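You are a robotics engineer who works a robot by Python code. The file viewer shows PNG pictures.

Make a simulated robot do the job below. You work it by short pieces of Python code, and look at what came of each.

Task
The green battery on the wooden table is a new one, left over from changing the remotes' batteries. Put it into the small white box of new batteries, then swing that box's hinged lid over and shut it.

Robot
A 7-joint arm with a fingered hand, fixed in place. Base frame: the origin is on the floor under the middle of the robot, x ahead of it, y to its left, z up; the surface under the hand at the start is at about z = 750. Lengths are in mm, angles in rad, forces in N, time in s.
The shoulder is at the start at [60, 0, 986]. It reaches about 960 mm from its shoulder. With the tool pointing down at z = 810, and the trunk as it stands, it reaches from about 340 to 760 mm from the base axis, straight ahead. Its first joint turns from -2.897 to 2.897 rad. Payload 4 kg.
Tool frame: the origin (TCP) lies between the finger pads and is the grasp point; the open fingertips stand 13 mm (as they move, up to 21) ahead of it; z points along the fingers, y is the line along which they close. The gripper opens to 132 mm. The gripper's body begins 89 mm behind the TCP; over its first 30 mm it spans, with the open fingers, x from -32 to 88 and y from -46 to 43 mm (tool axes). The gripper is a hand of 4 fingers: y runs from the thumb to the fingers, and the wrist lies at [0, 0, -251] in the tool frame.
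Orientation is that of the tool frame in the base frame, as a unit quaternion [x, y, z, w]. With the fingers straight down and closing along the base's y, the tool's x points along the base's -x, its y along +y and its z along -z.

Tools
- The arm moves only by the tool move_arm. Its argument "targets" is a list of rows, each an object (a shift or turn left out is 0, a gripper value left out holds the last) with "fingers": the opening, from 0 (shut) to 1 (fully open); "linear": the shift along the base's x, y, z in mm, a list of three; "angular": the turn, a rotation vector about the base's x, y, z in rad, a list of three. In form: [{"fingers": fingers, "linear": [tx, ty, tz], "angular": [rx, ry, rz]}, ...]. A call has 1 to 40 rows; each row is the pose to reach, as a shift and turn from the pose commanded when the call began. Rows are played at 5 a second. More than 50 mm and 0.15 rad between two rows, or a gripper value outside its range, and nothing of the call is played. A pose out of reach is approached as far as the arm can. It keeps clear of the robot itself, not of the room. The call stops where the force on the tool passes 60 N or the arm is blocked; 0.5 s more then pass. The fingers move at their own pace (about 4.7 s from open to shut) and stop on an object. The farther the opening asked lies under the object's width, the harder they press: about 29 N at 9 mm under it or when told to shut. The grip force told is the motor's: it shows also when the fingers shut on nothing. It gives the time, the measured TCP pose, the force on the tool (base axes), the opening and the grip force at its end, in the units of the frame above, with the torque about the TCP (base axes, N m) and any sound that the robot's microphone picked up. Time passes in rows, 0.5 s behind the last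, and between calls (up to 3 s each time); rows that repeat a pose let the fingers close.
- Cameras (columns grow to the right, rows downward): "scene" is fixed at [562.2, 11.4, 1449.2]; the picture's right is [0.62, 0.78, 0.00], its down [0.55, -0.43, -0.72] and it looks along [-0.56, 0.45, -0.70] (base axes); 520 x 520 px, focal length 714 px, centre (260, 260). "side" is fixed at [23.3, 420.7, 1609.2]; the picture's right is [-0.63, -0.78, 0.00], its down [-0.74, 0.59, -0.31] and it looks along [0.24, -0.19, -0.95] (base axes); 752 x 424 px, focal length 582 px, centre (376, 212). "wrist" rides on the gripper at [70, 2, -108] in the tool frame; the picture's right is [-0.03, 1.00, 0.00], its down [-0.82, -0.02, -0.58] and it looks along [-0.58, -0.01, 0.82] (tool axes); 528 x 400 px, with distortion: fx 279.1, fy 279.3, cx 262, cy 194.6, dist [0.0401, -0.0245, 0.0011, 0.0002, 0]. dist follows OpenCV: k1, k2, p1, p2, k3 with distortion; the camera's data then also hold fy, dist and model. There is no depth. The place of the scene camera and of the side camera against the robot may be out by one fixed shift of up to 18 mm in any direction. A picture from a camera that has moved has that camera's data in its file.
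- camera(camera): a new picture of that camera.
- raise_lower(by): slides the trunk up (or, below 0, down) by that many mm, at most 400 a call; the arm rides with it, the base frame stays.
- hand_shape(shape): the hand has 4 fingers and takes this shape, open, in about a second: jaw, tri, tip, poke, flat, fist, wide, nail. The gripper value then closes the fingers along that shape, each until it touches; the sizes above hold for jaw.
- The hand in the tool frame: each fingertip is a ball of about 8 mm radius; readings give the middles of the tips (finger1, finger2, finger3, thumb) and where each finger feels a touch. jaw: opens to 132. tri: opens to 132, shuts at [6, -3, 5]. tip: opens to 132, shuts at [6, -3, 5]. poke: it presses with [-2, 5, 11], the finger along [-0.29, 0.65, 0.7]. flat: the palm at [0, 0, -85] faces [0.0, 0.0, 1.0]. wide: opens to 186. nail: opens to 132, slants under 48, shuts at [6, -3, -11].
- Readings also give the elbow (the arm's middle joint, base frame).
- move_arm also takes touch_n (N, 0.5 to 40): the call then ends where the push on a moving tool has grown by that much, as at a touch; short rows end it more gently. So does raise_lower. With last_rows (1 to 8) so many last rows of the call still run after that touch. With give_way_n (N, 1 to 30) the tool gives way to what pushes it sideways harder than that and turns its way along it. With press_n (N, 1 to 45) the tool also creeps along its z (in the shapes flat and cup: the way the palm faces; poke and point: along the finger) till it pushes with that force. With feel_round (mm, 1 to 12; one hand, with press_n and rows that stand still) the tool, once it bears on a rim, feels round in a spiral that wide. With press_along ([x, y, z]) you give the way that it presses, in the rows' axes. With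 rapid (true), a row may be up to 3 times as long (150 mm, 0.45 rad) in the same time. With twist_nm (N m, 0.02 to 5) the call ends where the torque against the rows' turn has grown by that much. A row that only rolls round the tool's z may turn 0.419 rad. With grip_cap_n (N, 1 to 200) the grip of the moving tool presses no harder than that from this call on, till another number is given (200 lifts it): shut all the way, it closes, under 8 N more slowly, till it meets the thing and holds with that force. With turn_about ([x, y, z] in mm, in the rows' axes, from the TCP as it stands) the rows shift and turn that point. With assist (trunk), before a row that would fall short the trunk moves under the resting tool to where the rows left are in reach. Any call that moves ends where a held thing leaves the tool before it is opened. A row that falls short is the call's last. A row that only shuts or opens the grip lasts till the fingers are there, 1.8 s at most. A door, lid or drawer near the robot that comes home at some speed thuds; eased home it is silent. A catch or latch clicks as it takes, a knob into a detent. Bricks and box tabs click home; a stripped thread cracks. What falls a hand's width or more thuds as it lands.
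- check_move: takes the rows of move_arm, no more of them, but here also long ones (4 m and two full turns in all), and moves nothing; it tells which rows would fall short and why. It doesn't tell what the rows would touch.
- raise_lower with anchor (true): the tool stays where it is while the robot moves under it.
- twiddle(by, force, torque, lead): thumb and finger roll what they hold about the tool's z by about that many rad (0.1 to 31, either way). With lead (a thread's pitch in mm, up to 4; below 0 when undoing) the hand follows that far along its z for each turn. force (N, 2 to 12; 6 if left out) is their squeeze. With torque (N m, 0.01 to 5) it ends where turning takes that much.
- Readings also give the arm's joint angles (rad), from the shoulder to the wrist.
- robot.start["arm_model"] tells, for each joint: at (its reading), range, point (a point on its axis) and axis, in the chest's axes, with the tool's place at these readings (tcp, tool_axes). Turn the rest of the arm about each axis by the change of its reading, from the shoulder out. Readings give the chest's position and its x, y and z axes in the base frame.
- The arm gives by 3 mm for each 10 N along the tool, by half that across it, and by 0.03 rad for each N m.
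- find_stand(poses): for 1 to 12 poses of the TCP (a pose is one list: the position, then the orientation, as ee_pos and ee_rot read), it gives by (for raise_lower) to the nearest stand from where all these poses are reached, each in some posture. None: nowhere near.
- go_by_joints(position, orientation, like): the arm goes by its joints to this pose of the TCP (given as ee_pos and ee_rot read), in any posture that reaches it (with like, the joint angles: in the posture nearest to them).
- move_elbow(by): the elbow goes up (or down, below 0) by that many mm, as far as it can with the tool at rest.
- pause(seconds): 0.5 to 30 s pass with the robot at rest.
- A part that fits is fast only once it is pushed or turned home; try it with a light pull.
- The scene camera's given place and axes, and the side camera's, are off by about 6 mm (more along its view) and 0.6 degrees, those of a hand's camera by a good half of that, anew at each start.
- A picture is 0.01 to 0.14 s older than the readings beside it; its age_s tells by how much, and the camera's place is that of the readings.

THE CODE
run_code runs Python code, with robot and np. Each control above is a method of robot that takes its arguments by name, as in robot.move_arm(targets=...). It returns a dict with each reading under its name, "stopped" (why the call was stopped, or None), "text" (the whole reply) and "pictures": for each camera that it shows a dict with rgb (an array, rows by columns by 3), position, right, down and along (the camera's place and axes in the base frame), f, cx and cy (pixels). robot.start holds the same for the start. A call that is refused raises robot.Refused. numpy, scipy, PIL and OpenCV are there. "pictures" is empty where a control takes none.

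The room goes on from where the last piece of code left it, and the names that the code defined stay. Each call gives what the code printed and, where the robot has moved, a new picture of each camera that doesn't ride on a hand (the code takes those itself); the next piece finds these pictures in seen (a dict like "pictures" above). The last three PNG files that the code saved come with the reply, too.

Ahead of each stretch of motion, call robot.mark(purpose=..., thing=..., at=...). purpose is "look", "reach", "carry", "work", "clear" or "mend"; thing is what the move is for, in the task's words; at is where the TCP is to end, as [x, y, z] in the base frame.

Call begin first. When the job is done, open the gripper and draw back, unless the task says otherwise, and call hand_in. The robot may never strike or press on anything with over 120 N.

Request:
begin()

```text
The code runs in /workdir/runs/start0.
t: 0.0
ee_pos: [393.9, 341.4, 1097.7]
ee_rot: [0.0, 1.0, 0.0, 0.0]
contact_force: [0.1, 0.3, -0.4]
torque: [0.01, 0.0, -0.04]
width: 132.1
gripper_force: 0.1
shape: jaw
fingertips: [[17.9, 73.4, 5.3], [-18.1, 74.4, 5.4], [-18.4, -73.9, 5.0], [18.3, -74.9, 4.3]]
joint angles: [-0.951, 0.309, -0.209, 1.318, 0.063, 1.522, -0.822]
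elbow: [148.2, 116.4, 1326.9]
trunk travel left (down, up): [-431.0, 159.0]
chest position: [1.7, -0.3, 986.3]
chest axes: [[1.0, -0.0002, -0.0001], [0.0002, 1.0, -0.0001], [0.0001, 0.0001, 1.0]]
at 0 s; pictures: scene, side
```

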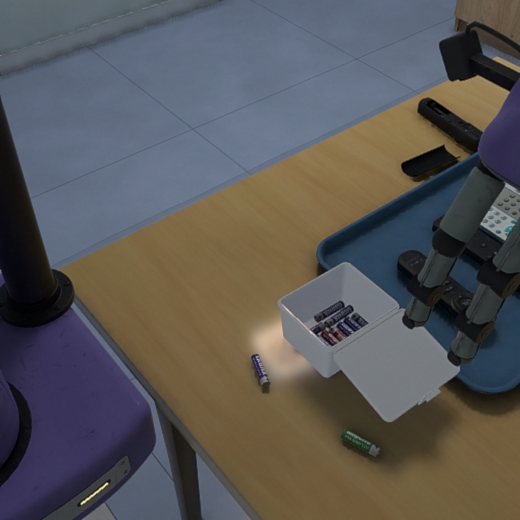

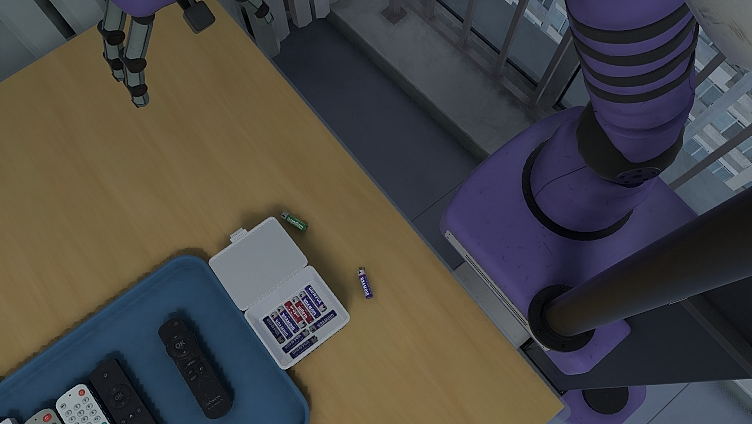

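```python
from PIL import Image
import cv2
S=robot.start
print(S.keys())
print(S['arm_model'])
for k,p in S['pictures'].items():
    print(k,{a:b for a,b in p.items() if a!='rgb'})
def crop(p,box,s,name):
    im=Image.fromarray(p['rgb']).crop(box); im=im.resize((im.width*s,im.height*s),Image.BICUBIC); im.save(name)
P=S['pictures']
crop(P['scene'],(240,240,480,480),4,'a.png')
crop(P['side'],(190,190,400,390),5,'b.png')
w=robot.camera(camera='wrist')
print(w.keys())
wp=w['pictures']['wrist']
print({a:b for a,b in wp.items() if a!='rgb'})
crop(wp,(0,0,528,400),2,'c.png')
```

```text
dict_keys(['stopped', 'text', 't', 'ee_pos', 'ee_rot', 'contact_force', 'torque', 'width', 'gripper_force', 'shape', 'fingertips', 'joint angles', 'elbow', 'trunk travel left (down, up)', 'chest position', 'chest axes', 'pictures', 'arm_model'])
{'at': [-0.95051, 0.3091, -0.20909, 1.31703, 0.06318, 1.5221, -0.82275], 'range': [[-2.86234, 2.86234], [-1.46608, 2.05949], [-2.56563, 2.56563], [0.03491, 2.56563], [-2.86234, 2.86234], [-2.00713, 2.00713], [-3.00197, 3.00197]], 'point': [[59.9, -0.1, -165.4], [59.9, -0.1, 0.2], [79.4, 27.3, 105.9], [151.8, 115.3, 341.2], [229.0, 190.1, 373.4], [393.5, 342.7, 362.5], [393.5, 342.7, 292.5]], 'axis': [[0.0001, 0.0001, -1.0], [-0.8137, 0.5813, -0.0001], [0.1767, 0.2474, 0.9527], [-0.681, 0.7295, -0.0632], [0.7322, 0.6793, -0.0486], [-0.6801, 0.7331, -0.0002], [0.0002, 0.0, -1.0]], 'slides': [False, False, False, False, False, False, False], 'tcp': [393.5, 342.7, 111.2], 'tool_axes': [[-1.0, 0.0001, -0.0002], [0.0001, 1.0, 0.0], [0.0002, 0.0, -1.0]]}
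scene {'position': array([ 562.2,   11.4, 1449.2]), 'right': array([0.6218, 0.7831, 0.    ]), 'down': array([ 0.5468, -0.4341, -0.716 ]), 'along': array([-0.5607,  0.4452, -0.6982]), 'f': 714.3, 'cx': 260.0, 'cy': 260.0, 'age_s': 0.021}
wrist {'position': array([ 324.7,  345.2, 1205.1]), 'right': array([ 0.0248,  0.9997, -0.0014]), 'down': array([ 0.8161, -0.0194,  0.5775]), 'along': array([ 0.5773, -0.0155, -0.8164]), 'f': 279.1, 'cx': 262.0, 'cy': 194.6, 'fy': 279.3, 'dist': array([ 0.0401, -0.0245,  0.0011,  0.0002,  0.    ]), 'model': 'radial', 'age_s': 0.028}
side {'position': array([  23.3,  420.7, 1609.2]), 'right': array([-0.6251, -0.7806,  0.    ]), 'down': array([-0.7418,  0.594 , -0.3114]), 'along': array([ 0.2431, -0.1947, -0.9503]), 'f': 582.5, 'cx': 376.0, 'cy': 212.0, 'age_s': 0.036}
dict_keys(['stopped', 'text', 'taken', 'pictures'])
{'position': array([ 324.7,  345.2, 1205.1]), 'right': array([ 0.0248,  0.9997, -0.0014]), 'down': array([ 0.8161, -0.0194,  0.5775]), 'along': array([ 0.5773, -0.0155, -0.8164]), 'f': 279.1, 'cx': 262.0, 'cy': 194.6, 'fy': 279.3, 'dist': array([ 0.0401, -0.0245,  0.0011,  0.0002,  0.    ]), 'model': 'radial', 'age_s': 0.028}
at 0 s; pictures: a.png, b.png, c.png
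```

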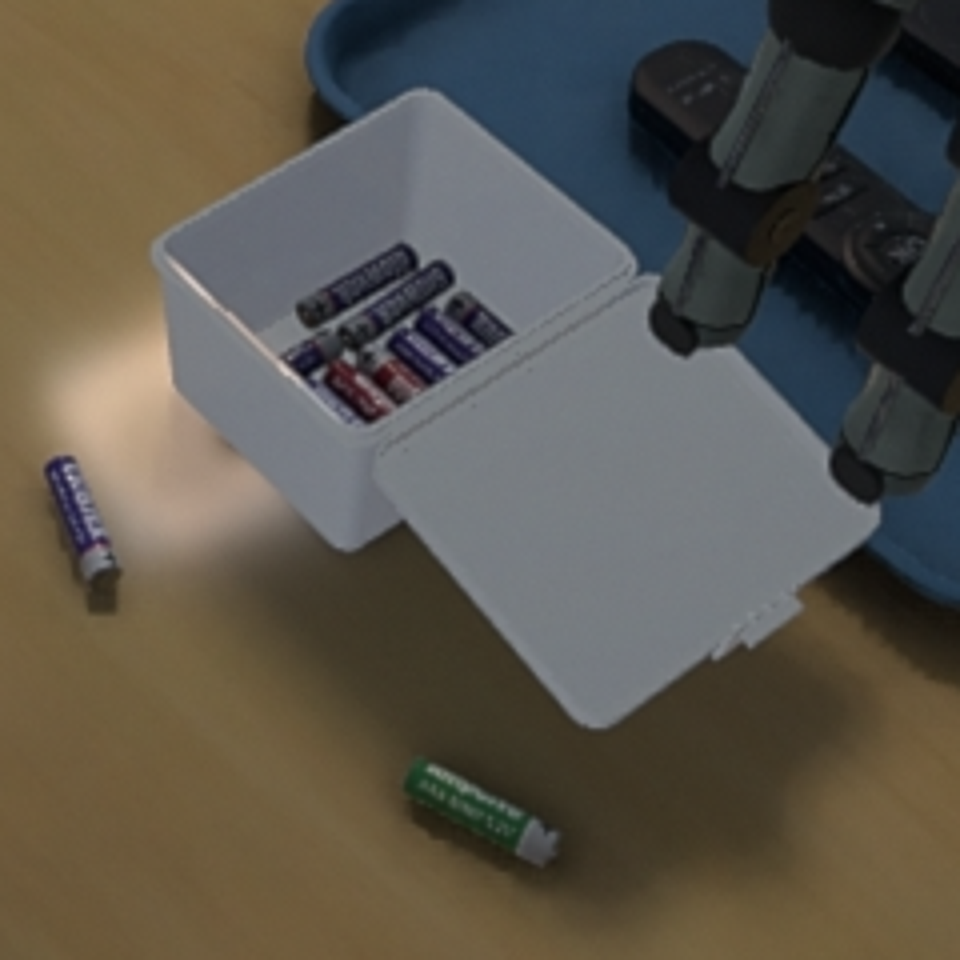

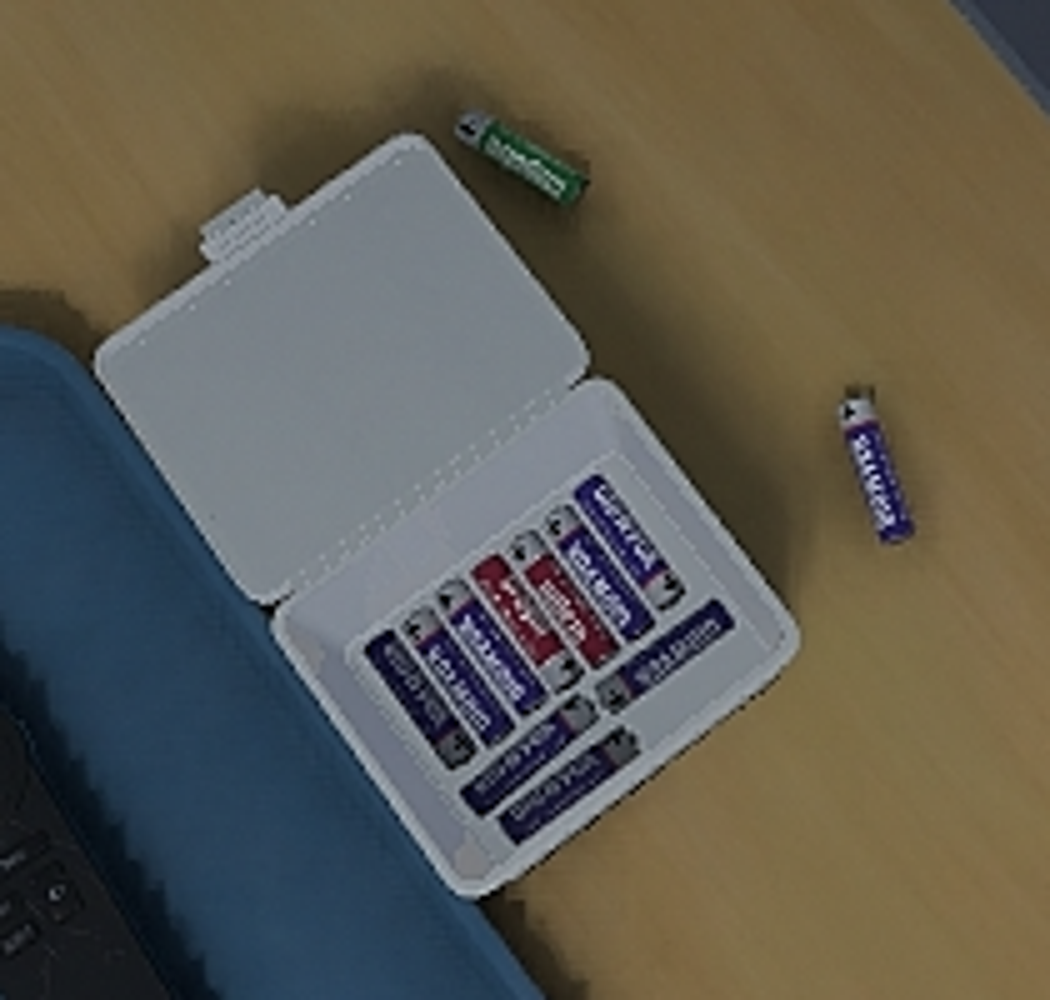

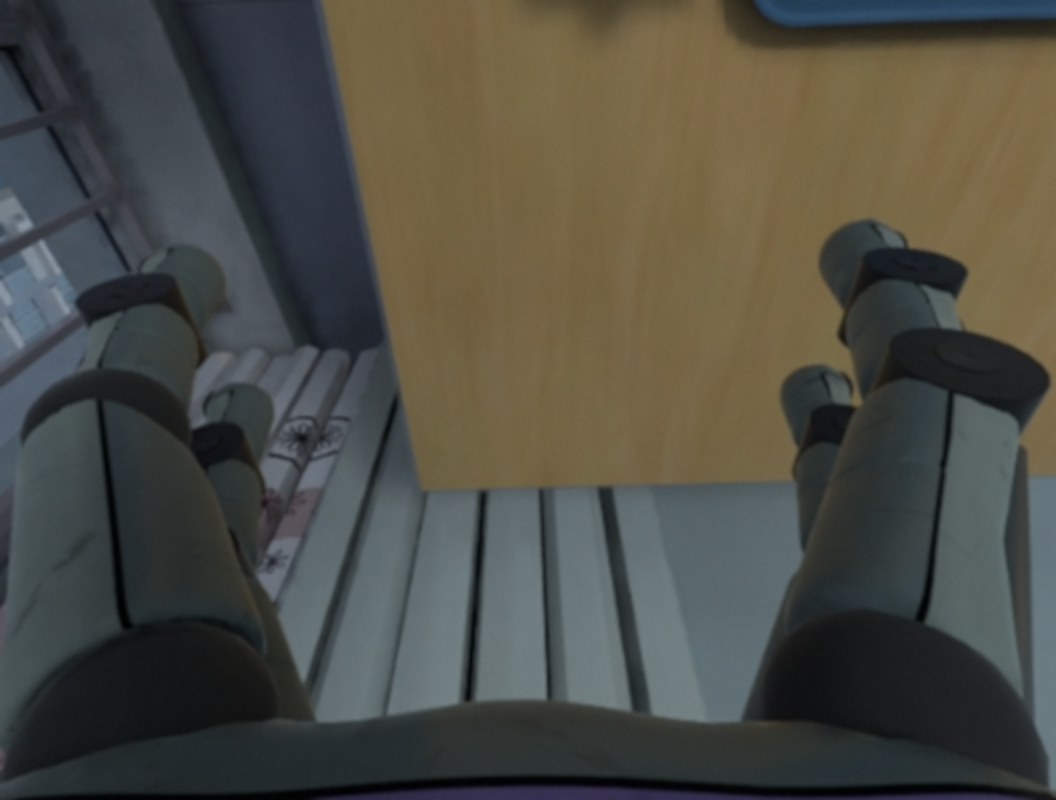

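```python
def ray(p,u,v):
    x=(u-p['cx'])/p['f']; y=(v-p['cy'])/p.get('fy',p['f'])
    if 'dist' in p:
        K=np.array([[p['f'],0,p['cx']],[0,p['fy'],p['cy']],[0,0,1.]])
        x,y=cv2.undistortPoints(np.array([[[u,v]]],float),K,np.array(p['dist']))[0,0]
    d=x*p['right']+y*p['down']+p['along']
    return np.array(p['position'],float),d/np.linalg.norm(d)
def onz(p,u,v,z):
    o,d=ray(p,u,v); return o+d*(z-o[2])/d[2]
def tri(*obs):
    A=np.zeros((3,3));b=np.zeros(3);R=[ray(*o) for o in obs]
    for o,d in R:
        M=np.eye(3)-np.outer(d,d);A+=M;b+=M@o
    X=np.linalg.solve(A,b)
    return X,[round(float(np.linalg.norm(np.cross(X-o,d))),1) for o,d in R]
def proj(p,X):
    X=np.atleast_2d(X).astype(float)-p['position']
    c=np.stack([X@p['right'],X@p['down'],X@p['along']],1)
    K=np.array([[p['f'],0,p['cx']],[0,p.get('fy',p['f']),p['cy']],[0,0,1.]])
    return cv2.projectPoints(c,np.zeros(3),np.zeros(3),K,np.array(p.get('dist',np.zeros(5)),float))[0][:,0]
np.set_printoptions(precision=1,suppress=True)
A=lambda u,v:(P['scene'],240+u/4-.5,240+v/4-.5)
B=lambda u,v:(P['side'],190+u/5-.5,190+v/5-.5)
pts={'bat+':((553,848),(460,122)),'bat-':((412,777),(583,194)),
'blue+':((103,580),(855,397)),'blue-':((58,462),(897,540)),
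'box front -y':((153,250),(800,642)),'box front +y':((424,88),(470,897)),'box hinge +y':((636,265),(272,622)),'box hinge -y':((355,436),(602,378)),
'lid hinge -y':((375,462),(590,365)),'lid tip -y':((595,728),(412,133)),'lid tip +y':((882,520),(95,355)),
'tab -y':((750,645),(260,189)),'tab +y':((802,607),(201,230))}
for k,(a,b) in pts.items():
    print(k,*tri(A(*a),B(*b)))
print('table corner',tri((P['scene'],62,268),(P['side'],565,407)))
for f in S['fingertips']:
    X=np.array(S['ee_pos'])+np.array(f)*[-1,1,-1]
    print(X,proj(P['scene'],X),proj(P['side'],X),proj(P['wrist'],X))
crop(P['scene'],(380,240,520,380),6,'a.png')
crop(P['side'],(80,0,300,120),5,'b.png')
```

```text
bat+ [324.7 361.7 769.5] [0.8, 0.8]
bat- [284.2 346.9 768.2] [0.3, 0.3]
blue+ [182.9 321.1 771.1] [0.7, 0.7]
blue- [141.9 337.4 771.9] [1.1, 1.1]
box front -y [129.8 381.1 825.6] [0.3, 0.3]
box front +y [131.3 488.5 828.1] [0.5, 0.5]
box hinge +y [222.5 488.2 825.6] [0.3, 0.3]
box hinge -y [220.  379.3 828.2] [0.1, 0.1]
lid hinge -y [226.8 380.  822.8] [0.8, 0.8]
lid tip -y [318.4 377.3 804.4] [0.4, 0.4]
lid tip +y [320.9 486.4 806.3] [0.8, 0.8]
tab -y [329.  422.  813.7] [0.5, 0.5]
tab +y [329.5 442.  813.7] [0.5, 0.5]
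table corner (array([-140.9,  224.6,  768.5]), [2.9, 2.9])
[ 376.   414.8 1092.4] [[528.1 231.2]] [[158.5 107. ]] [[428.3 137.1]]
[ 412.   415.8 1092.3] [[570.6 257. ]] [[138.5  82.6]] [[407.2 204.1]]
[ 412.3  267.5 1092.7] [[431.5 359.3]] [[259.    4.9]] [[114.2 210.6]]
[ 375.6  266.5 1093.4] [[388.2 324.3]] [[280.   27.1]] [[ 82.8 145. ]]
at 0 s; pictures: a.png, b.png
```

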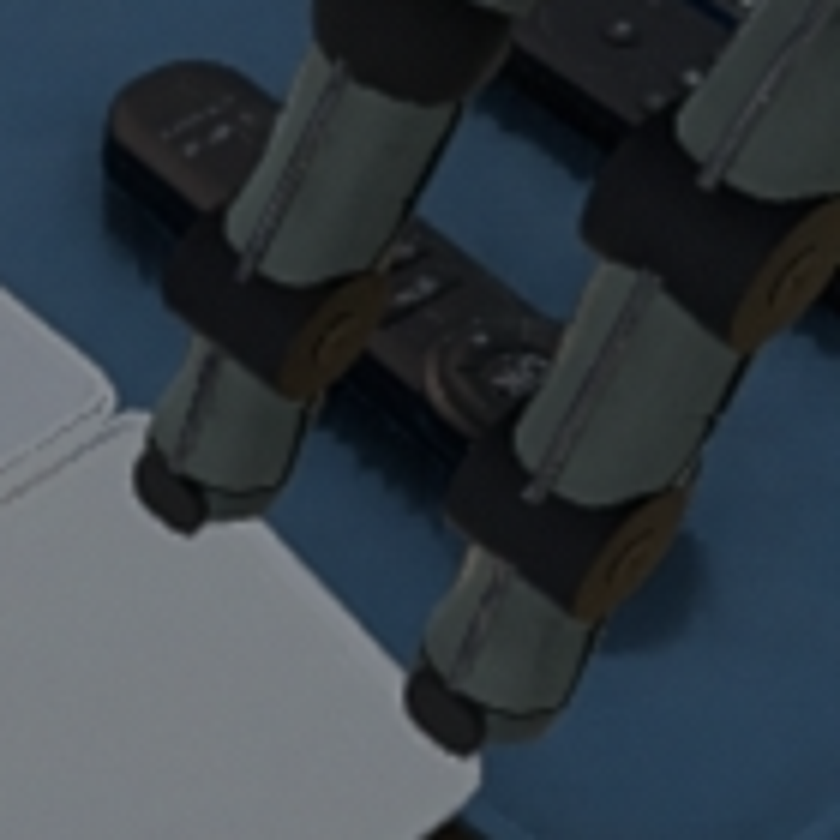

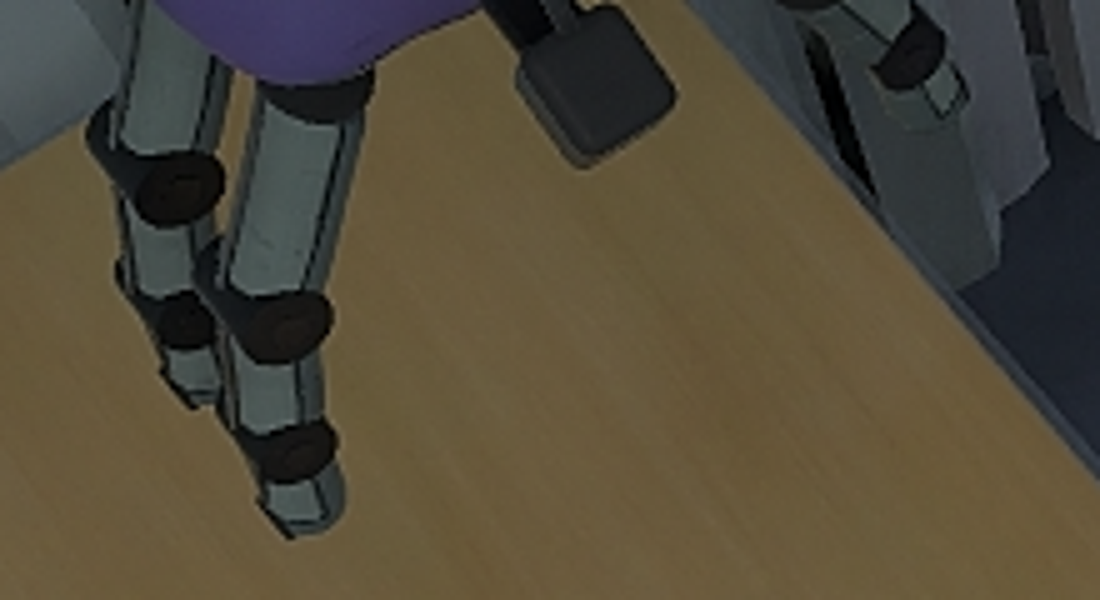

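```python
sc,sd,wr=P['scene'],P['side'],P['wrist']
print(tri((sc,417,317),(sd,265.5,18.5)),'true',[375.6,266.5,1093.4])
obs=[(sc,417,317,[375.6,266.5,1093.4]),(sc,380+500/6-.5,240+685/6-.5,[412.3,267.5,1092.7]),
(sd,265.5,18.5,[375.6,266.5,1093.4]),(sd,80+302/5-.5,495/5-.5,[376,414.8,1092.4]),(sd,80+200/5-.5,365/5-.5,[412,415.8,1092.3])]
Am=np.zeros((3,3));bm=np.zeros(3)
for p,u,v,X in obs:
    o,d=ray(p,u,v);M=np.eye(3)-np.outer(d,d);Am+=M;bm+=M@(np.array(X)-o)
sh=np.linalg.solve(Am,bm);print('shift',sh)
for p,u,v,X in obs:
    o,d=ray(p,u,v);M=np.eye(3)-np.outer(d,d);print(M@(np.array(X)-o-sh))
for z in (750,760):
  print('wrist edge',onz(wr,324/2,0,z),onz(wr,421/2,489/2,z),onz(wr,1050/2,477/2,z),'tray',onz(wr,900/2,24/2,z+20))
print('side edge',onz(sd,565,407,765),onz(sd,217,0,765),onz(sd,0,82,765),onz(sd,95,27,765))
print('scene edge',onz(sc,62,268,765),onz(sc,262,518,765))
print('box bottom corner',onz(*A(345,552),765),onz(*A(175,385),765))
```

```text
(array([ 387.5,  276.2, 1103.9]), [1.6, 1.6]) true [375.6, 266.5, 1093.4]
shift [-12.6  -9.5 -10.8]
[-0.5 -1.1 -0.6]
[-1.  -0.8 -0.2]
[1.6 1.  0.9]
[0.5 0.2 0.3]
[-0.6  0.7 -0.4]
wrist edge [327.3 211.8 750. ] [782.8 215.7 750. ] [777.7 911.8 750. ] tray [349.4 586.6 770. ]
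wrist edge [327.3 214.7 760. ] [772.8 218.6 760. ] [767.7 899.4 760. ] tray [348.8 581.1 780. ]
side edge [-143.3  221.3  765. ] [712.9 221.2 765. ] [801.7 590.  765. ] [796.9 414.  765. ]
scene edge [-142.1  227.7  765. ] [303.7 219.2 765. ]
box bottom corner [215.5 385.3 765. ] [135.8 386.7 765. ]
at 0 s; pictures: none, as the robot has not moved
```

```python
def shifted(p,s=None):
    q=dict(p); q['position']=np.array(p['position'])+(sh if s is None else s); return q
scs,sds=shifted(sc),shifted(sd)
def onplane(p,u,v,n,c):
    o,d=ray(p,u,v); n=np.array(n,float); return o+d*(c-o@n)/(d@n)
T0=np.array(S['ee_pos'])
for nm,(u,v),x in [('j1',(325,85),30),('j2',(287,328),29),('j3',(305,455),27),('tip',(302,495),18),('f2 j2',(182,190),-7),('f2 j3',(187,322),-9)]:
    X=onplane(sds,80+u/5-.5,v/5-.5,[1,0,0],T0[0]-x); print(nm,(X-T0)*[-1,1,-1])
for nm,(u,v),x in [('thumb j3',(335,335),9),('f3 j3',(632,552),-27),('f3 j2',(795,272),-29),('nail end',(165,510),18)]:
    X=onplane(scs,380+u/6-.5,240+v/6-.5,[1,0,0],T0[0]-x); print(nm,(X-T0)*[-1,1,-1])
crop(sc,(380,0,520,380),3,'a.png')
crop(sc,(370,350,470,430),10,'b.png')
crop(sd,(200,200,320,280),9,'c.png')
```

```text
j1 [ 30.   29.8 -97.3]
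j2 [ 29.   57.4 -51.1]
j3 [ 27.   68.2 -15.9]
tip [18.  73.2  6.2]
f2 j2 [ -7.   57.2 -51.5]
f2 j3 [ -9.   70.6 -19.3]
thumb j3 [  9.  -73.3 -23.6]
f3 j3 [-27.  -70.6 -21.4]
f3 j2 [-29.  -61.8 -56.5]
nail end [ 18.  -82.5   4.9]
at 0 s; pictures: a.png, b.png, c.png
```

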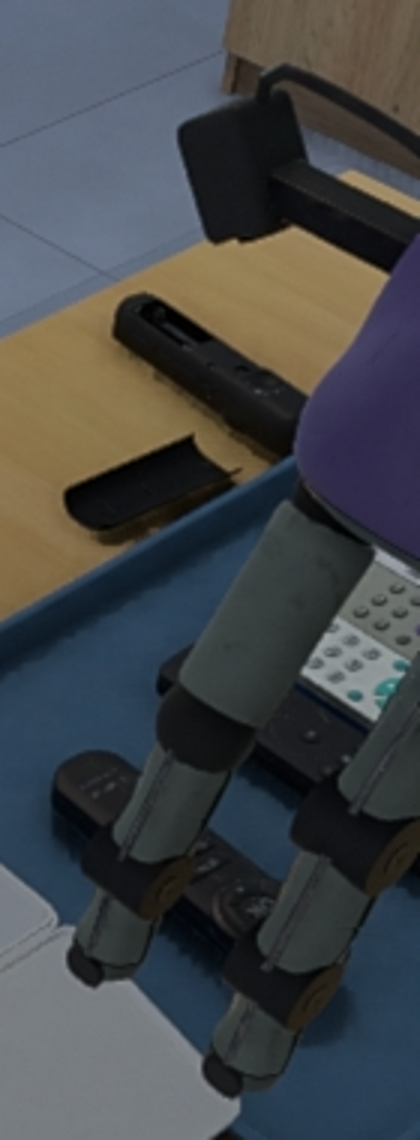

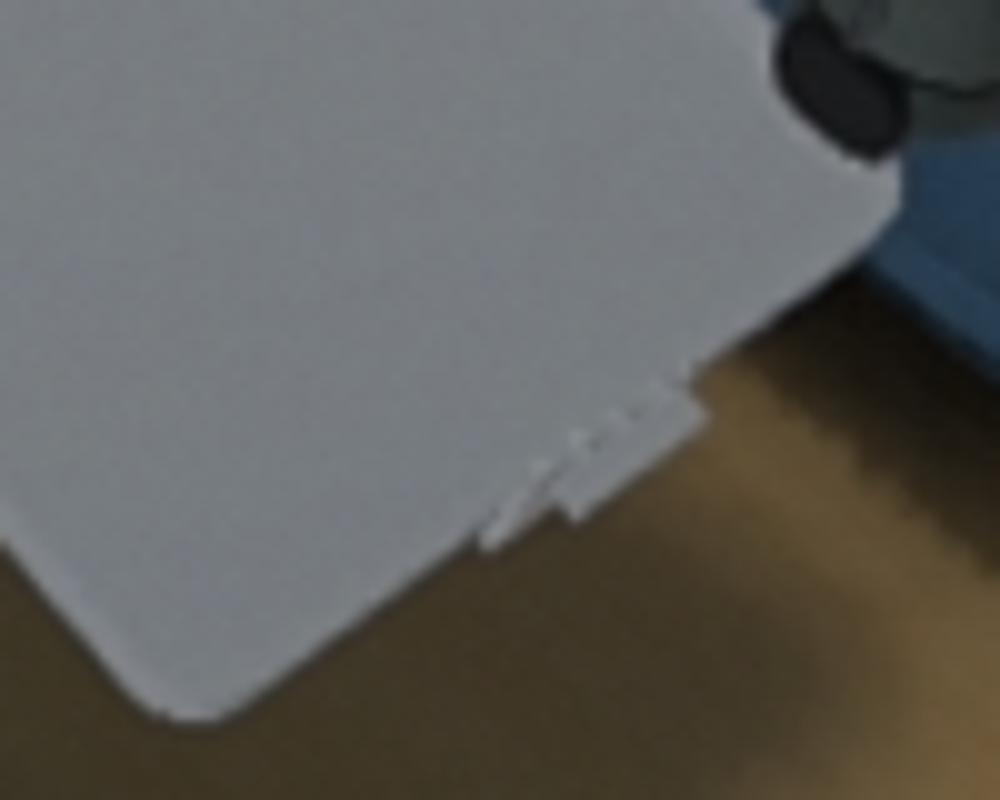

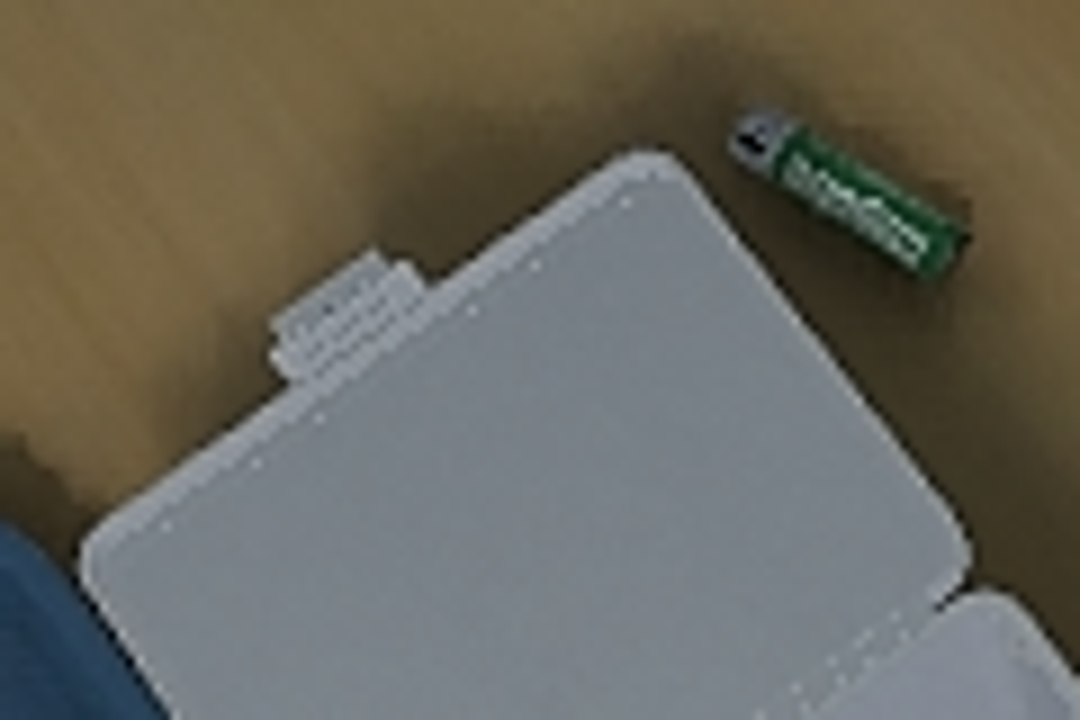

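```python
from scipy.spatial.transform import Rotation as Rot, Slerp
R0=Rot.from_quat([0,1,0,0])
def yaw(deg): return Rot.from_euler('z',deg,degrees=True)*R0
cur={'p':np.array(S['ee_pos'],float),'R':R0,'f':1.0}
def rows_of(poses):
    return [{'fingers':float(f),'linear':[float(a) for a in np.array(p)-cur['p']],'angular':[float(a) for a in (R*cur['R'].inv()).as_rotvec()]} for p,R,f in poses]
def play(poses,**kw):
    global last
    last=robot.move_arm(targets=rows_of(poses),**kw)
    if last['stopped']:
        cur.update(p=np.array(last['ee_pos'],float),R=Rot.from_quat(last['ee_rot']),f=poses[-1][2])
    else:
        cur.update(p=np.array(poses[-1][0],float),R=poses[-1][1],f=poses[-1][2])
    print(last['text']); return last
ease=lambda t:t*t*(3-2*t)
def line(p,R,f,n,p0=None,Ra=None):
    p0=cur['p'] if p0 is None else np.array(p0,float); Ra=cur['R'] if Ra is None else Ra
    sl=Slerp([0,1],Rot.concatenate([Ra,R]))
    return [(p0+(np.array(p)-p0)*ease(i/n),sl(ease(i/n)),f) for i in range(1,n+1)]
Rg=yaw(-70)
bat=np.array([292,345,758.])
pg=bat-Rg.apply([18,0,0]); pg[2]=850
path=line(pg,Rg,58/132,14)
print(robot.check_move(targets=rows_of(path))['text'])
robot.mark(purpose='reach',thing='green battery',at=[float(pg[0]),float(pg[1]),770])
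r=play(path)
w1=robot.camera(camera='wrist')['pictures']['wrist']; r1=r
crop(w1,(0,0,528,400),2,'a.png')
```

```text
every row is in reach
fingertips at the last pose, as now bent (base frame): [[361.0, 372.0, 844.0], [374.0, 338.0, 844.0], [235.0, 287.0, 844.0], [222.0, 321.0, 844.0]]
t: 3.3
ee_pos: [298.8, 329.0, 847.9]
ee_rot: [0.573, 0.82, -0.002, 0.001]
contact_force: [0.1, 0.1, -0.3]
torque: [-0.01, 0.01, -0.03]
width: 57.1
gripper_force: 0.0
shape: jaw
fingertips: [[18.1, 36.7, 4.4], [-18.2, 37.6, 4.5], [-18.9, -37.9, 5.6], [18.3, -36.5, 5.0]]
joint angles: [-1.227, 0.358, -0.333, 2.07, 0.168, 0.742, 0.438]
elbow: [125.5, 149.9, 1318.7]
joints allow a turn about the tool's z of: [3.142, -4.712]
trunk travel left (down, up): [-431.0, 159.0]
chest position: [1.7, -0.3, 986.1]
chest axes: [[1.0, -0.0002, -0.0001], [0.0002, 1.0, -0.0001], [0.0001, 0.0001, 1.0]]
at 3 s; pictures: scene, side, a.png
```

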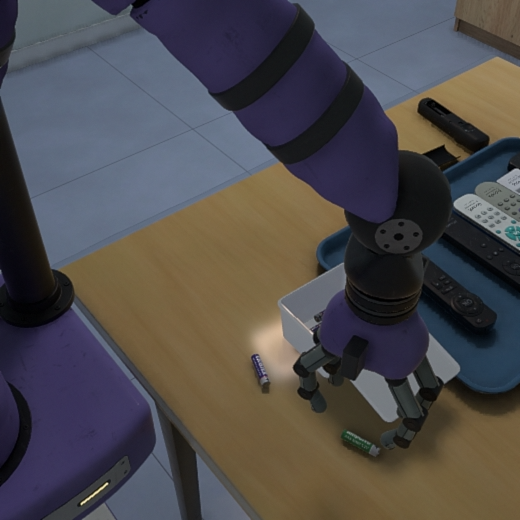

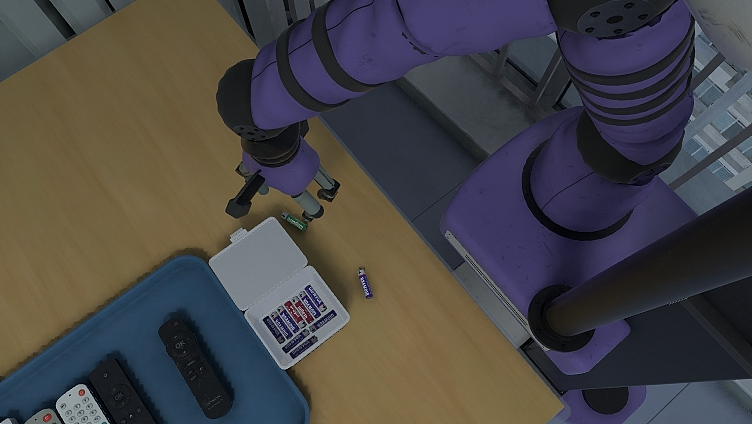

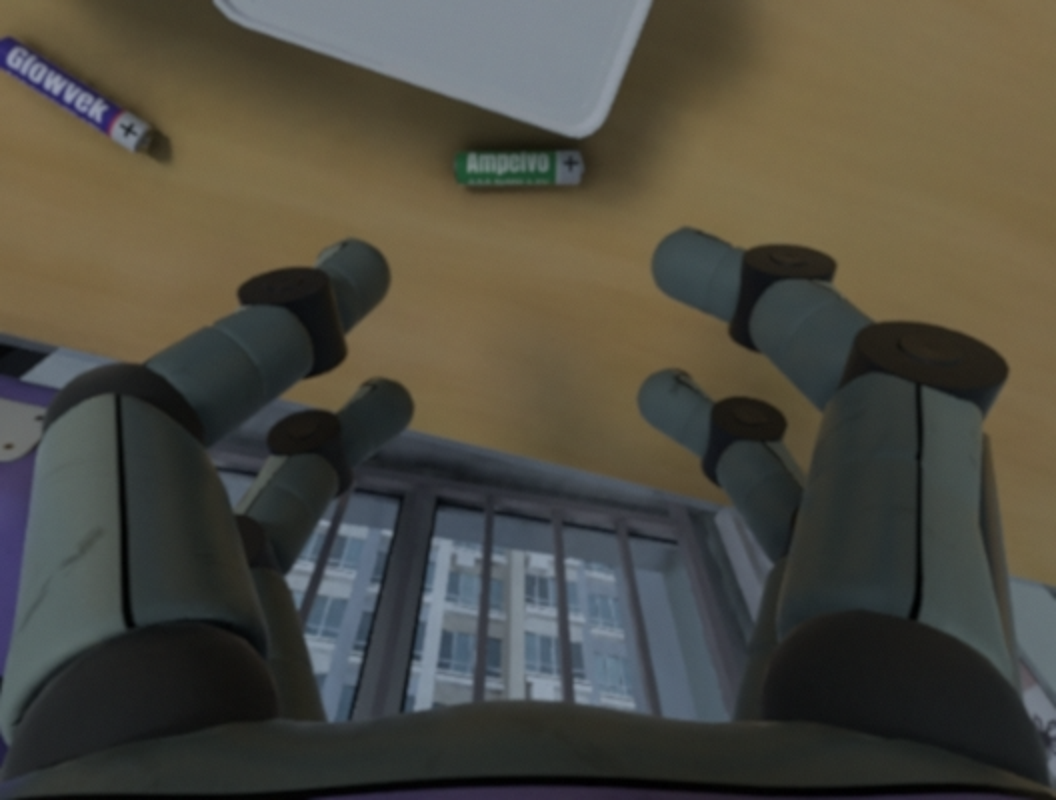

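```python
seen1=dict(seen)
print({a:b for a,b in w1.items() if a!='rgb'})
def tips(r): return np.array(r['ee_pos'])+Rot.from_quat(r['ee_rot']).apply(r['fingertips'])
def overlay(p,box,s,pts,name,col=(255,0,0)):
    im=np.array(Image.fromarray(p['rgb']).crop(box).resize(((box[2]-box[0])*s,(box[3]-box[1])*s),Image.BICUBIC))
    im=np.clip(im.astype(float)*1.4,0,255).astype(np.uint8)
    if len(pts):
      for u,v in proj(p,np.array(pts)):
        cv2.circle(im,(int((u+.5-box[0])*s),int((v+.5-box[1])*s)),3,col,-1)
    Image.fromarray(im).save(name)
pts=list(tips(r1))+[np.array(x)+sh for x in ([324.7,361.7,769.5],[284.2,346.9,768.2],[318.4,377.3,804.4],[226.8,380,822.8],[182.9,321.1,771.1])]
overlay(w1,(100,0,380,220),4,pts,'a.png')
overlay(shifted(seen['scene']),(280,320,460,470),6,pts,'b.png')
overlay(shifted(seen['side']),(220,140,360,250),7,pts,'c.png')
```

```text
{'position': array([276.7, 395.7, 956.7]), 'right': array([ 0.9,  0.3, -0. ]), 'down': array([ 0.3, -0.8,  0.6]), 'along': array([ 0.2, -0.5, -0.8]), 'f': 279.1, 'cx': 262.0, 'cy': 194.6, 'fy': 279.3, 'dist': array([ 0., -0.,  0.,  0.,  0.]), 'model': 'radial', 'age_s': 0.016}
at 3 s; pictures: a.png, b.png, c.png
```

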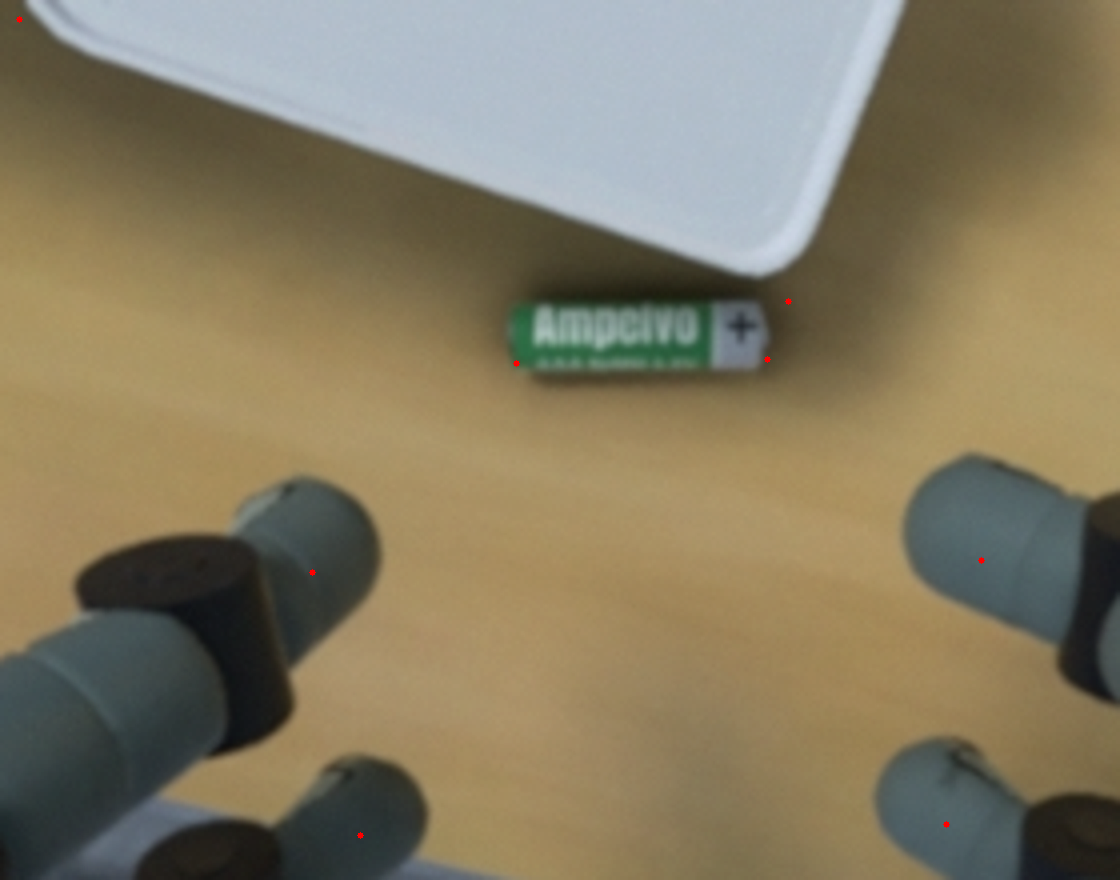

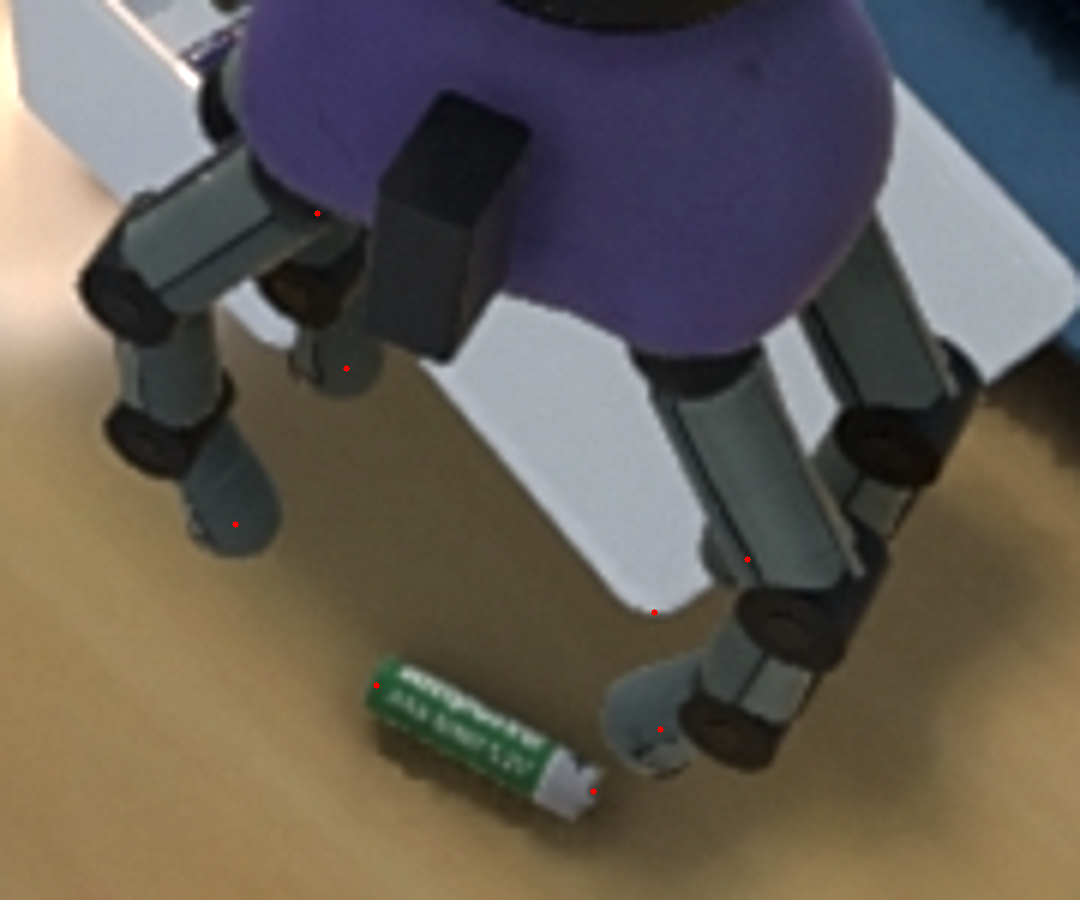

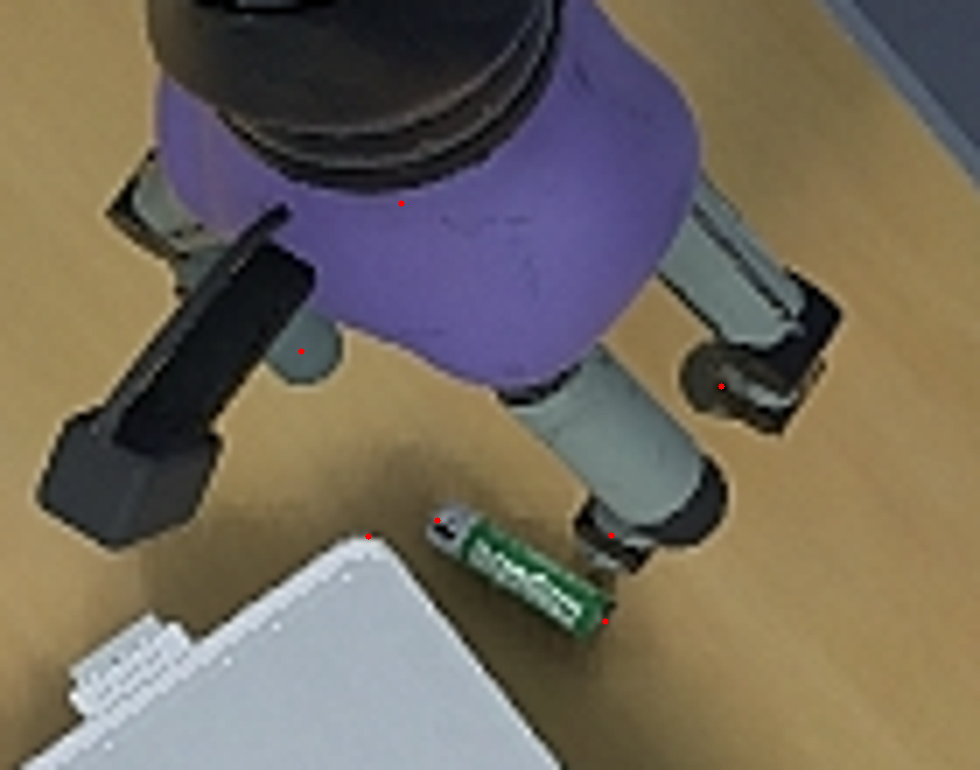

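```python
from scipy.optimize import least_squares
W=lambda u,v:('wrist',w1,100+u/4-.5,v/4-.5)
SC=lambda u,v:('scene',sc,280+u/6-.5,320+v/6-.5)
SD=lambda u,v:('side',sd,220+u/7-.5,140+v/7-.5)
A2=lambda u,v:('scene',)+A(u,v); B2=lambda u,v:('side',)+B(u,v)
nom=np.array([[18,37,5],[-18,37,5],[-18,-37,5],[18,-37,5.]])
t1=np.array(r1['ee_pos'])+Rot.from_quat(r1['ee_rot']).apply(nom); t0=tips(S)
known=[(W(980,533),t1[0]),(W(942,800),t1[1]),(W(363,817),t1[2]),(W(305,550),t1[3]),
(SC(232,510),t1[2]),(SC(650,718),t1[1]),(SC(338,355),t1[3]),(SD(303,346),t1[0]),(SD(719,380),t1[2])]
known+=[(('scene' if p is sc else 'side',p,u,v),np.array(X)) for p,u,v,X in obs]
feat={'bat+':[W(766,335),SC(590,792),SD(432,523)],'bat-':[W(510,335),SC(377,686),SD(603,620)],
'blue+':[('wrist',w1,146/2-.5,141/2-.5),A2(103,577),B2(855,397)],
'lidc':[W(783,271),SC(654,613),SD(368,536)],
'f-':[A2(153,250),B2(800,642)],'f+':[A2(424,88),B2(470,897)],'h+':[A2(636,265),B2(272,622)],'h-':[A2(355,436),B2(602,378)],'lid+':[A2(882,520),B2(95,355)]}
names=list(feat); ci={'scene':0,'side':1,'wrist':2}
def corr(n,p,x):
    e=x[3+6*ci[n]:9+6*ci[n]]; M=np.stack([p['right'],p['down'],p['along']],1)
    q=dict(p); q['position']=p['position']+M@e[:3]+(x[:3] if n!='wrist' else 0)
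    M2=M@Rot.from_rotvec(e[3:]).as_matrix(); q['right'],q['down'],q['along']=M2.T; return q
def res(x):
    o=list(x[:3]/12)
    for n,i in ci.items():
        k=.6 if n=='wrist' else 1
        o+=list(x[3+6*i:6+6*i]/(np.array([3.5,3.5,6])*k))+list(x[6+6*i:9+6*i]/(0.007*k))
    for (n,p,u,v),X in known: o+=list((proj(corr(n,p,x),X)[0]-[u,v])/1.0)
    for j,k in enumerate(names):
        for n,p,u,v in feat[k]: o+=list((proj(corr(n,p,x),x[21+3*j:24+3*j])[0]-[u,v])/0.8)
    return np.array(o)
x0=np.concatenate([sh,np.zeros(18)]+[tri(*[f[1:] for f in feat[k][-2:]])[0]+sh for k in names])
sol=least_squares(res,x0,x_scale='jac'); xs=sol.x
print(sol.cost,xs[:3]);
for n,i in ci.items(): print(n,xs[3+6*i:6+6*i],np.degrees(xs[6+6*i:9+6*i]))
F={k:xs[21+3*j:24+3*j] for j,k in enumerate(names)}
for k in F: print(k,F[k])
d=F['bat+']-F['bat-']; print(np.linalg.norm(d),np.degrees(np.arctan2(d[1],d[0])))
print(res(xs)[21:])
C=lambda n,p:corr(n,p,xs)
R1=Rot.from_quat(r1['ee_rot']); T1=np.array(r1['ee_pos']); xt=R1.apply([1,0,0])
for nm,ob,x in [('j3',SC(148,445),-27),('j2',SC(115,308),-29),('j3',SC(730,735),-27),('j2',SC(790,625),-29),('j3',W(165,572),27)]:
    print(nm,R1.inv().apply(onplane(C(ob[0],ob[1]),ob[2],ob[3],xt,T1@xt+x)-T1))
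```

```text
12.43773861271536 [-11.6  -8.   -9.7]
scene [-1.8 -0.2  7.3] [-0.4  0.  -0.4]
side [-0.6 -1.7 -0.7] [-0.2  0.2 -0. ]
wrist [0.2 2.5 0.5] [-0.   0.1  0.1]
bat+ [312.4 352.9 755.5]
bat- [271.1 338.3 753.4]
blue+ [170.3 312.9 754.4]
lidc [305.7 368.4 790.1]
f- [117.1 372.4 808.6]
f+ [118.3 480.4 810.9]
h+ [209.8 479.8 810. ]
h- [207.6 370.5 812.8]
lid+ [308.3 478.  792.2]
43.80605213562007 19.536505959218925
[ 0.1  0.3 -0.7  0.2 -0.3 -0.8 -0.3  0.4  1.1 -0.   0.9  0.6  0.4  0.3
 -0.1 -0.  -0.5  0.2 -0.4 -0.1 -0.2 -0.3 -1.2 -1.2  0.4 -0.5  0.8  0.8
 -0.  -0.3  0.3 -0.1  0.8 -0.6  1.1  0.1 -1.1 -0.7  0.3  0.7 -0.4  0.3
  0.4  0.7 -0.3  0.5  0.4 -0.  -0.5 -0.2  0.3  0.2 -0.4  0.  -0.4 -0.
  0.  -0.   0.   0.   0.2 -0.   0.3  0.  -0.1  0.  -0.1 -0.  -0.3  0.1
 -0.4 -0.1]
j3 [-27.  -50.1 -14.1]
j2 [-29.  -56.8 -47.8]
j3 [-27.   50.4 -15.3]
j2 [-29.   54.8 -51.7]
j3 [ 27.  -41.  -19.6]
at 3 s; pictures: none, as the robot has not moved
```

```python
off=np.array(r1['ee_pos'])-cur['p']; cur['p']=cur['p']+off
robot.mark(purpose='reach',thing='green battery',at=[297.8,328.6,763])
r2=play(line([297.8,328.6,774],Rg,58/132,6))
w2=robot.camera(camera='wrist')['pictures']['wrist']
t2=tips(r2)
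overlay(C('wrist',w2),(130,60,390,230),4,list(t2)+[F['bat+'],F['bat-']]+[[*t2[i][:2],754.5] for i in (0,3)],'a.png')
```

```text
t: 4.8
ee_pos: [296.8, 327.5, 774.1]
ee_rot: [0.573, 0.82, -0.002, 0.001]
contact_force: [0.0, -0.2, 0.4]
torque: [0.02, 0.0, -0.02]
width: 57.1
gripper_force: 0.1
shape: jaw
fingertips: [[18.1, 36.7, 4.4], [-18.2, 37.6, 4.5], [-18.9, -37.9, 5.6], [18.3, -36.5, 5.0]]
joint angles: [-1.164, 0.508, -0.262, 2.124, 0.243, 0.541, 0.372]
elbow: [154.5, 187.7, 1291.4]
joints allow a turn about the tool's z of: [3.316, -4.538]
trunk travel left (down, up): [-431.0, 159.0]
chest position: [1.7, -0.3, 986.1]
chest axes: [[1.0, -0.0002, -0.0001], [0.0002, 1.0, -0.0001], [0.0001, 0.0001, 1.0]]
at 5 s; pictures: scene, side, a.png
```

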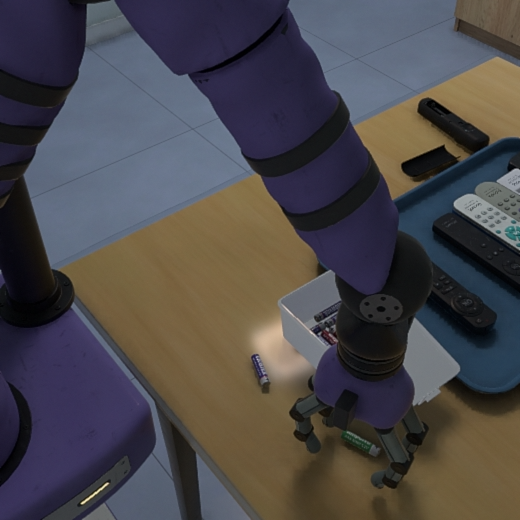

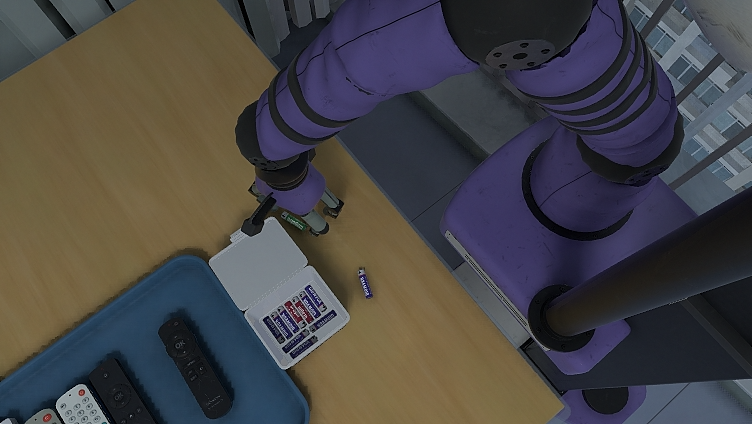

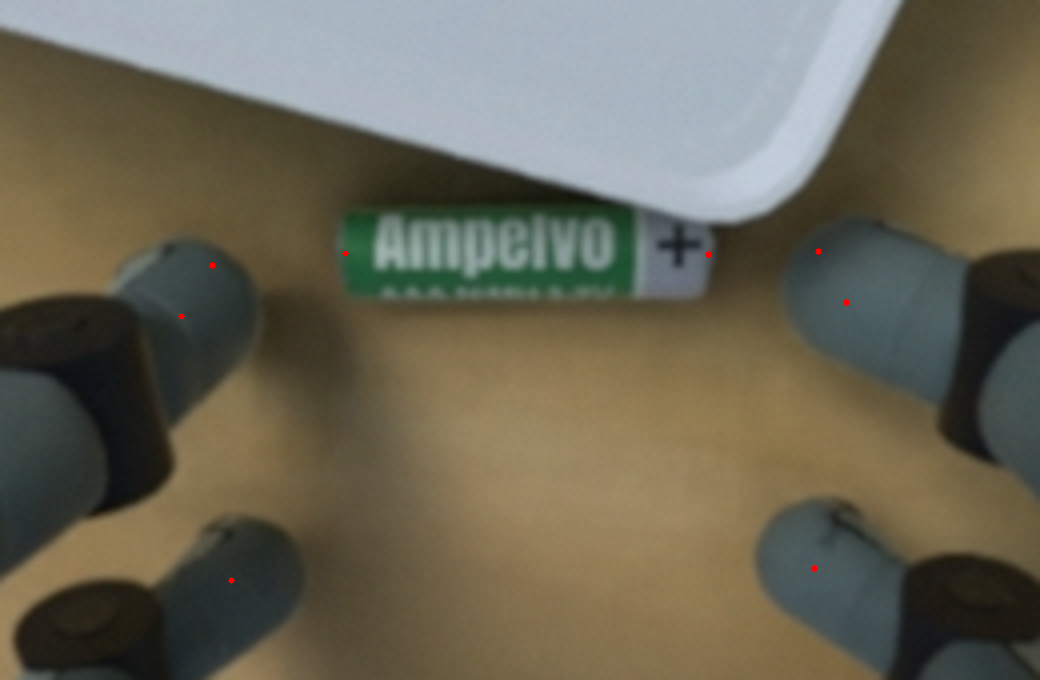

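```python
p=cur['p'].copy(); lat=Rg.apply([0.6,0.5,0])
r3=play([(p+lat+[0,0,-d],Rg,58/132) for d in (4,7.5,9.5,10.5,11.5,12.5,13.5,14.5,15.5)],touch_n=1.5)
w3=robot.camera(camera='wrist')['pictures']['wrist']
overlay(C('wrist',w3),(130,60,390,230),4,[],'a.png')
```

```text
t: 6.3
ee_pos: [298.4, 330.2, 765.1]
ee_rot: [0.573, 0.82, -0.001, 0.002]
contact_force: [0.8, 1.0, 1.0]
torque: [0.07, -0.04, -0.02]
width: 57.3
gripper_force: 0.1
shape: jaw
fingertips: [[18.1, 36.7, 4.4], [-18.2, 37.6, 4.5], [-18.9, -37.9, 5.6], [18.3, -36.5, 5.0]]
touch: [[19.9, 38.0, 14.6], -, -, -]
joint angles: [-1.155, 0.532, -0.251, 2.124, 0.253, 0.515, 0.365]
elbow: [155.3, 194.1, 1285.9]
joints allow a turn about the tool's z of: [3.316, -4.538]
trunk travel left (down, up): [-431.0, 159.0]
chest position: [1.7, -0.3, 986.1]
chest axes: [[1.0, -0.0002, -0.0001], [0.0002, 1.0, -0.0001], [0.0001, 0.0001, 1.0]]
stopped in row 5: the force on the tool changed by as much as was asked; the commanded pose now lies on the row's line, as far along as the tool got
at 6 s; pictures: scene, side, a.png
```

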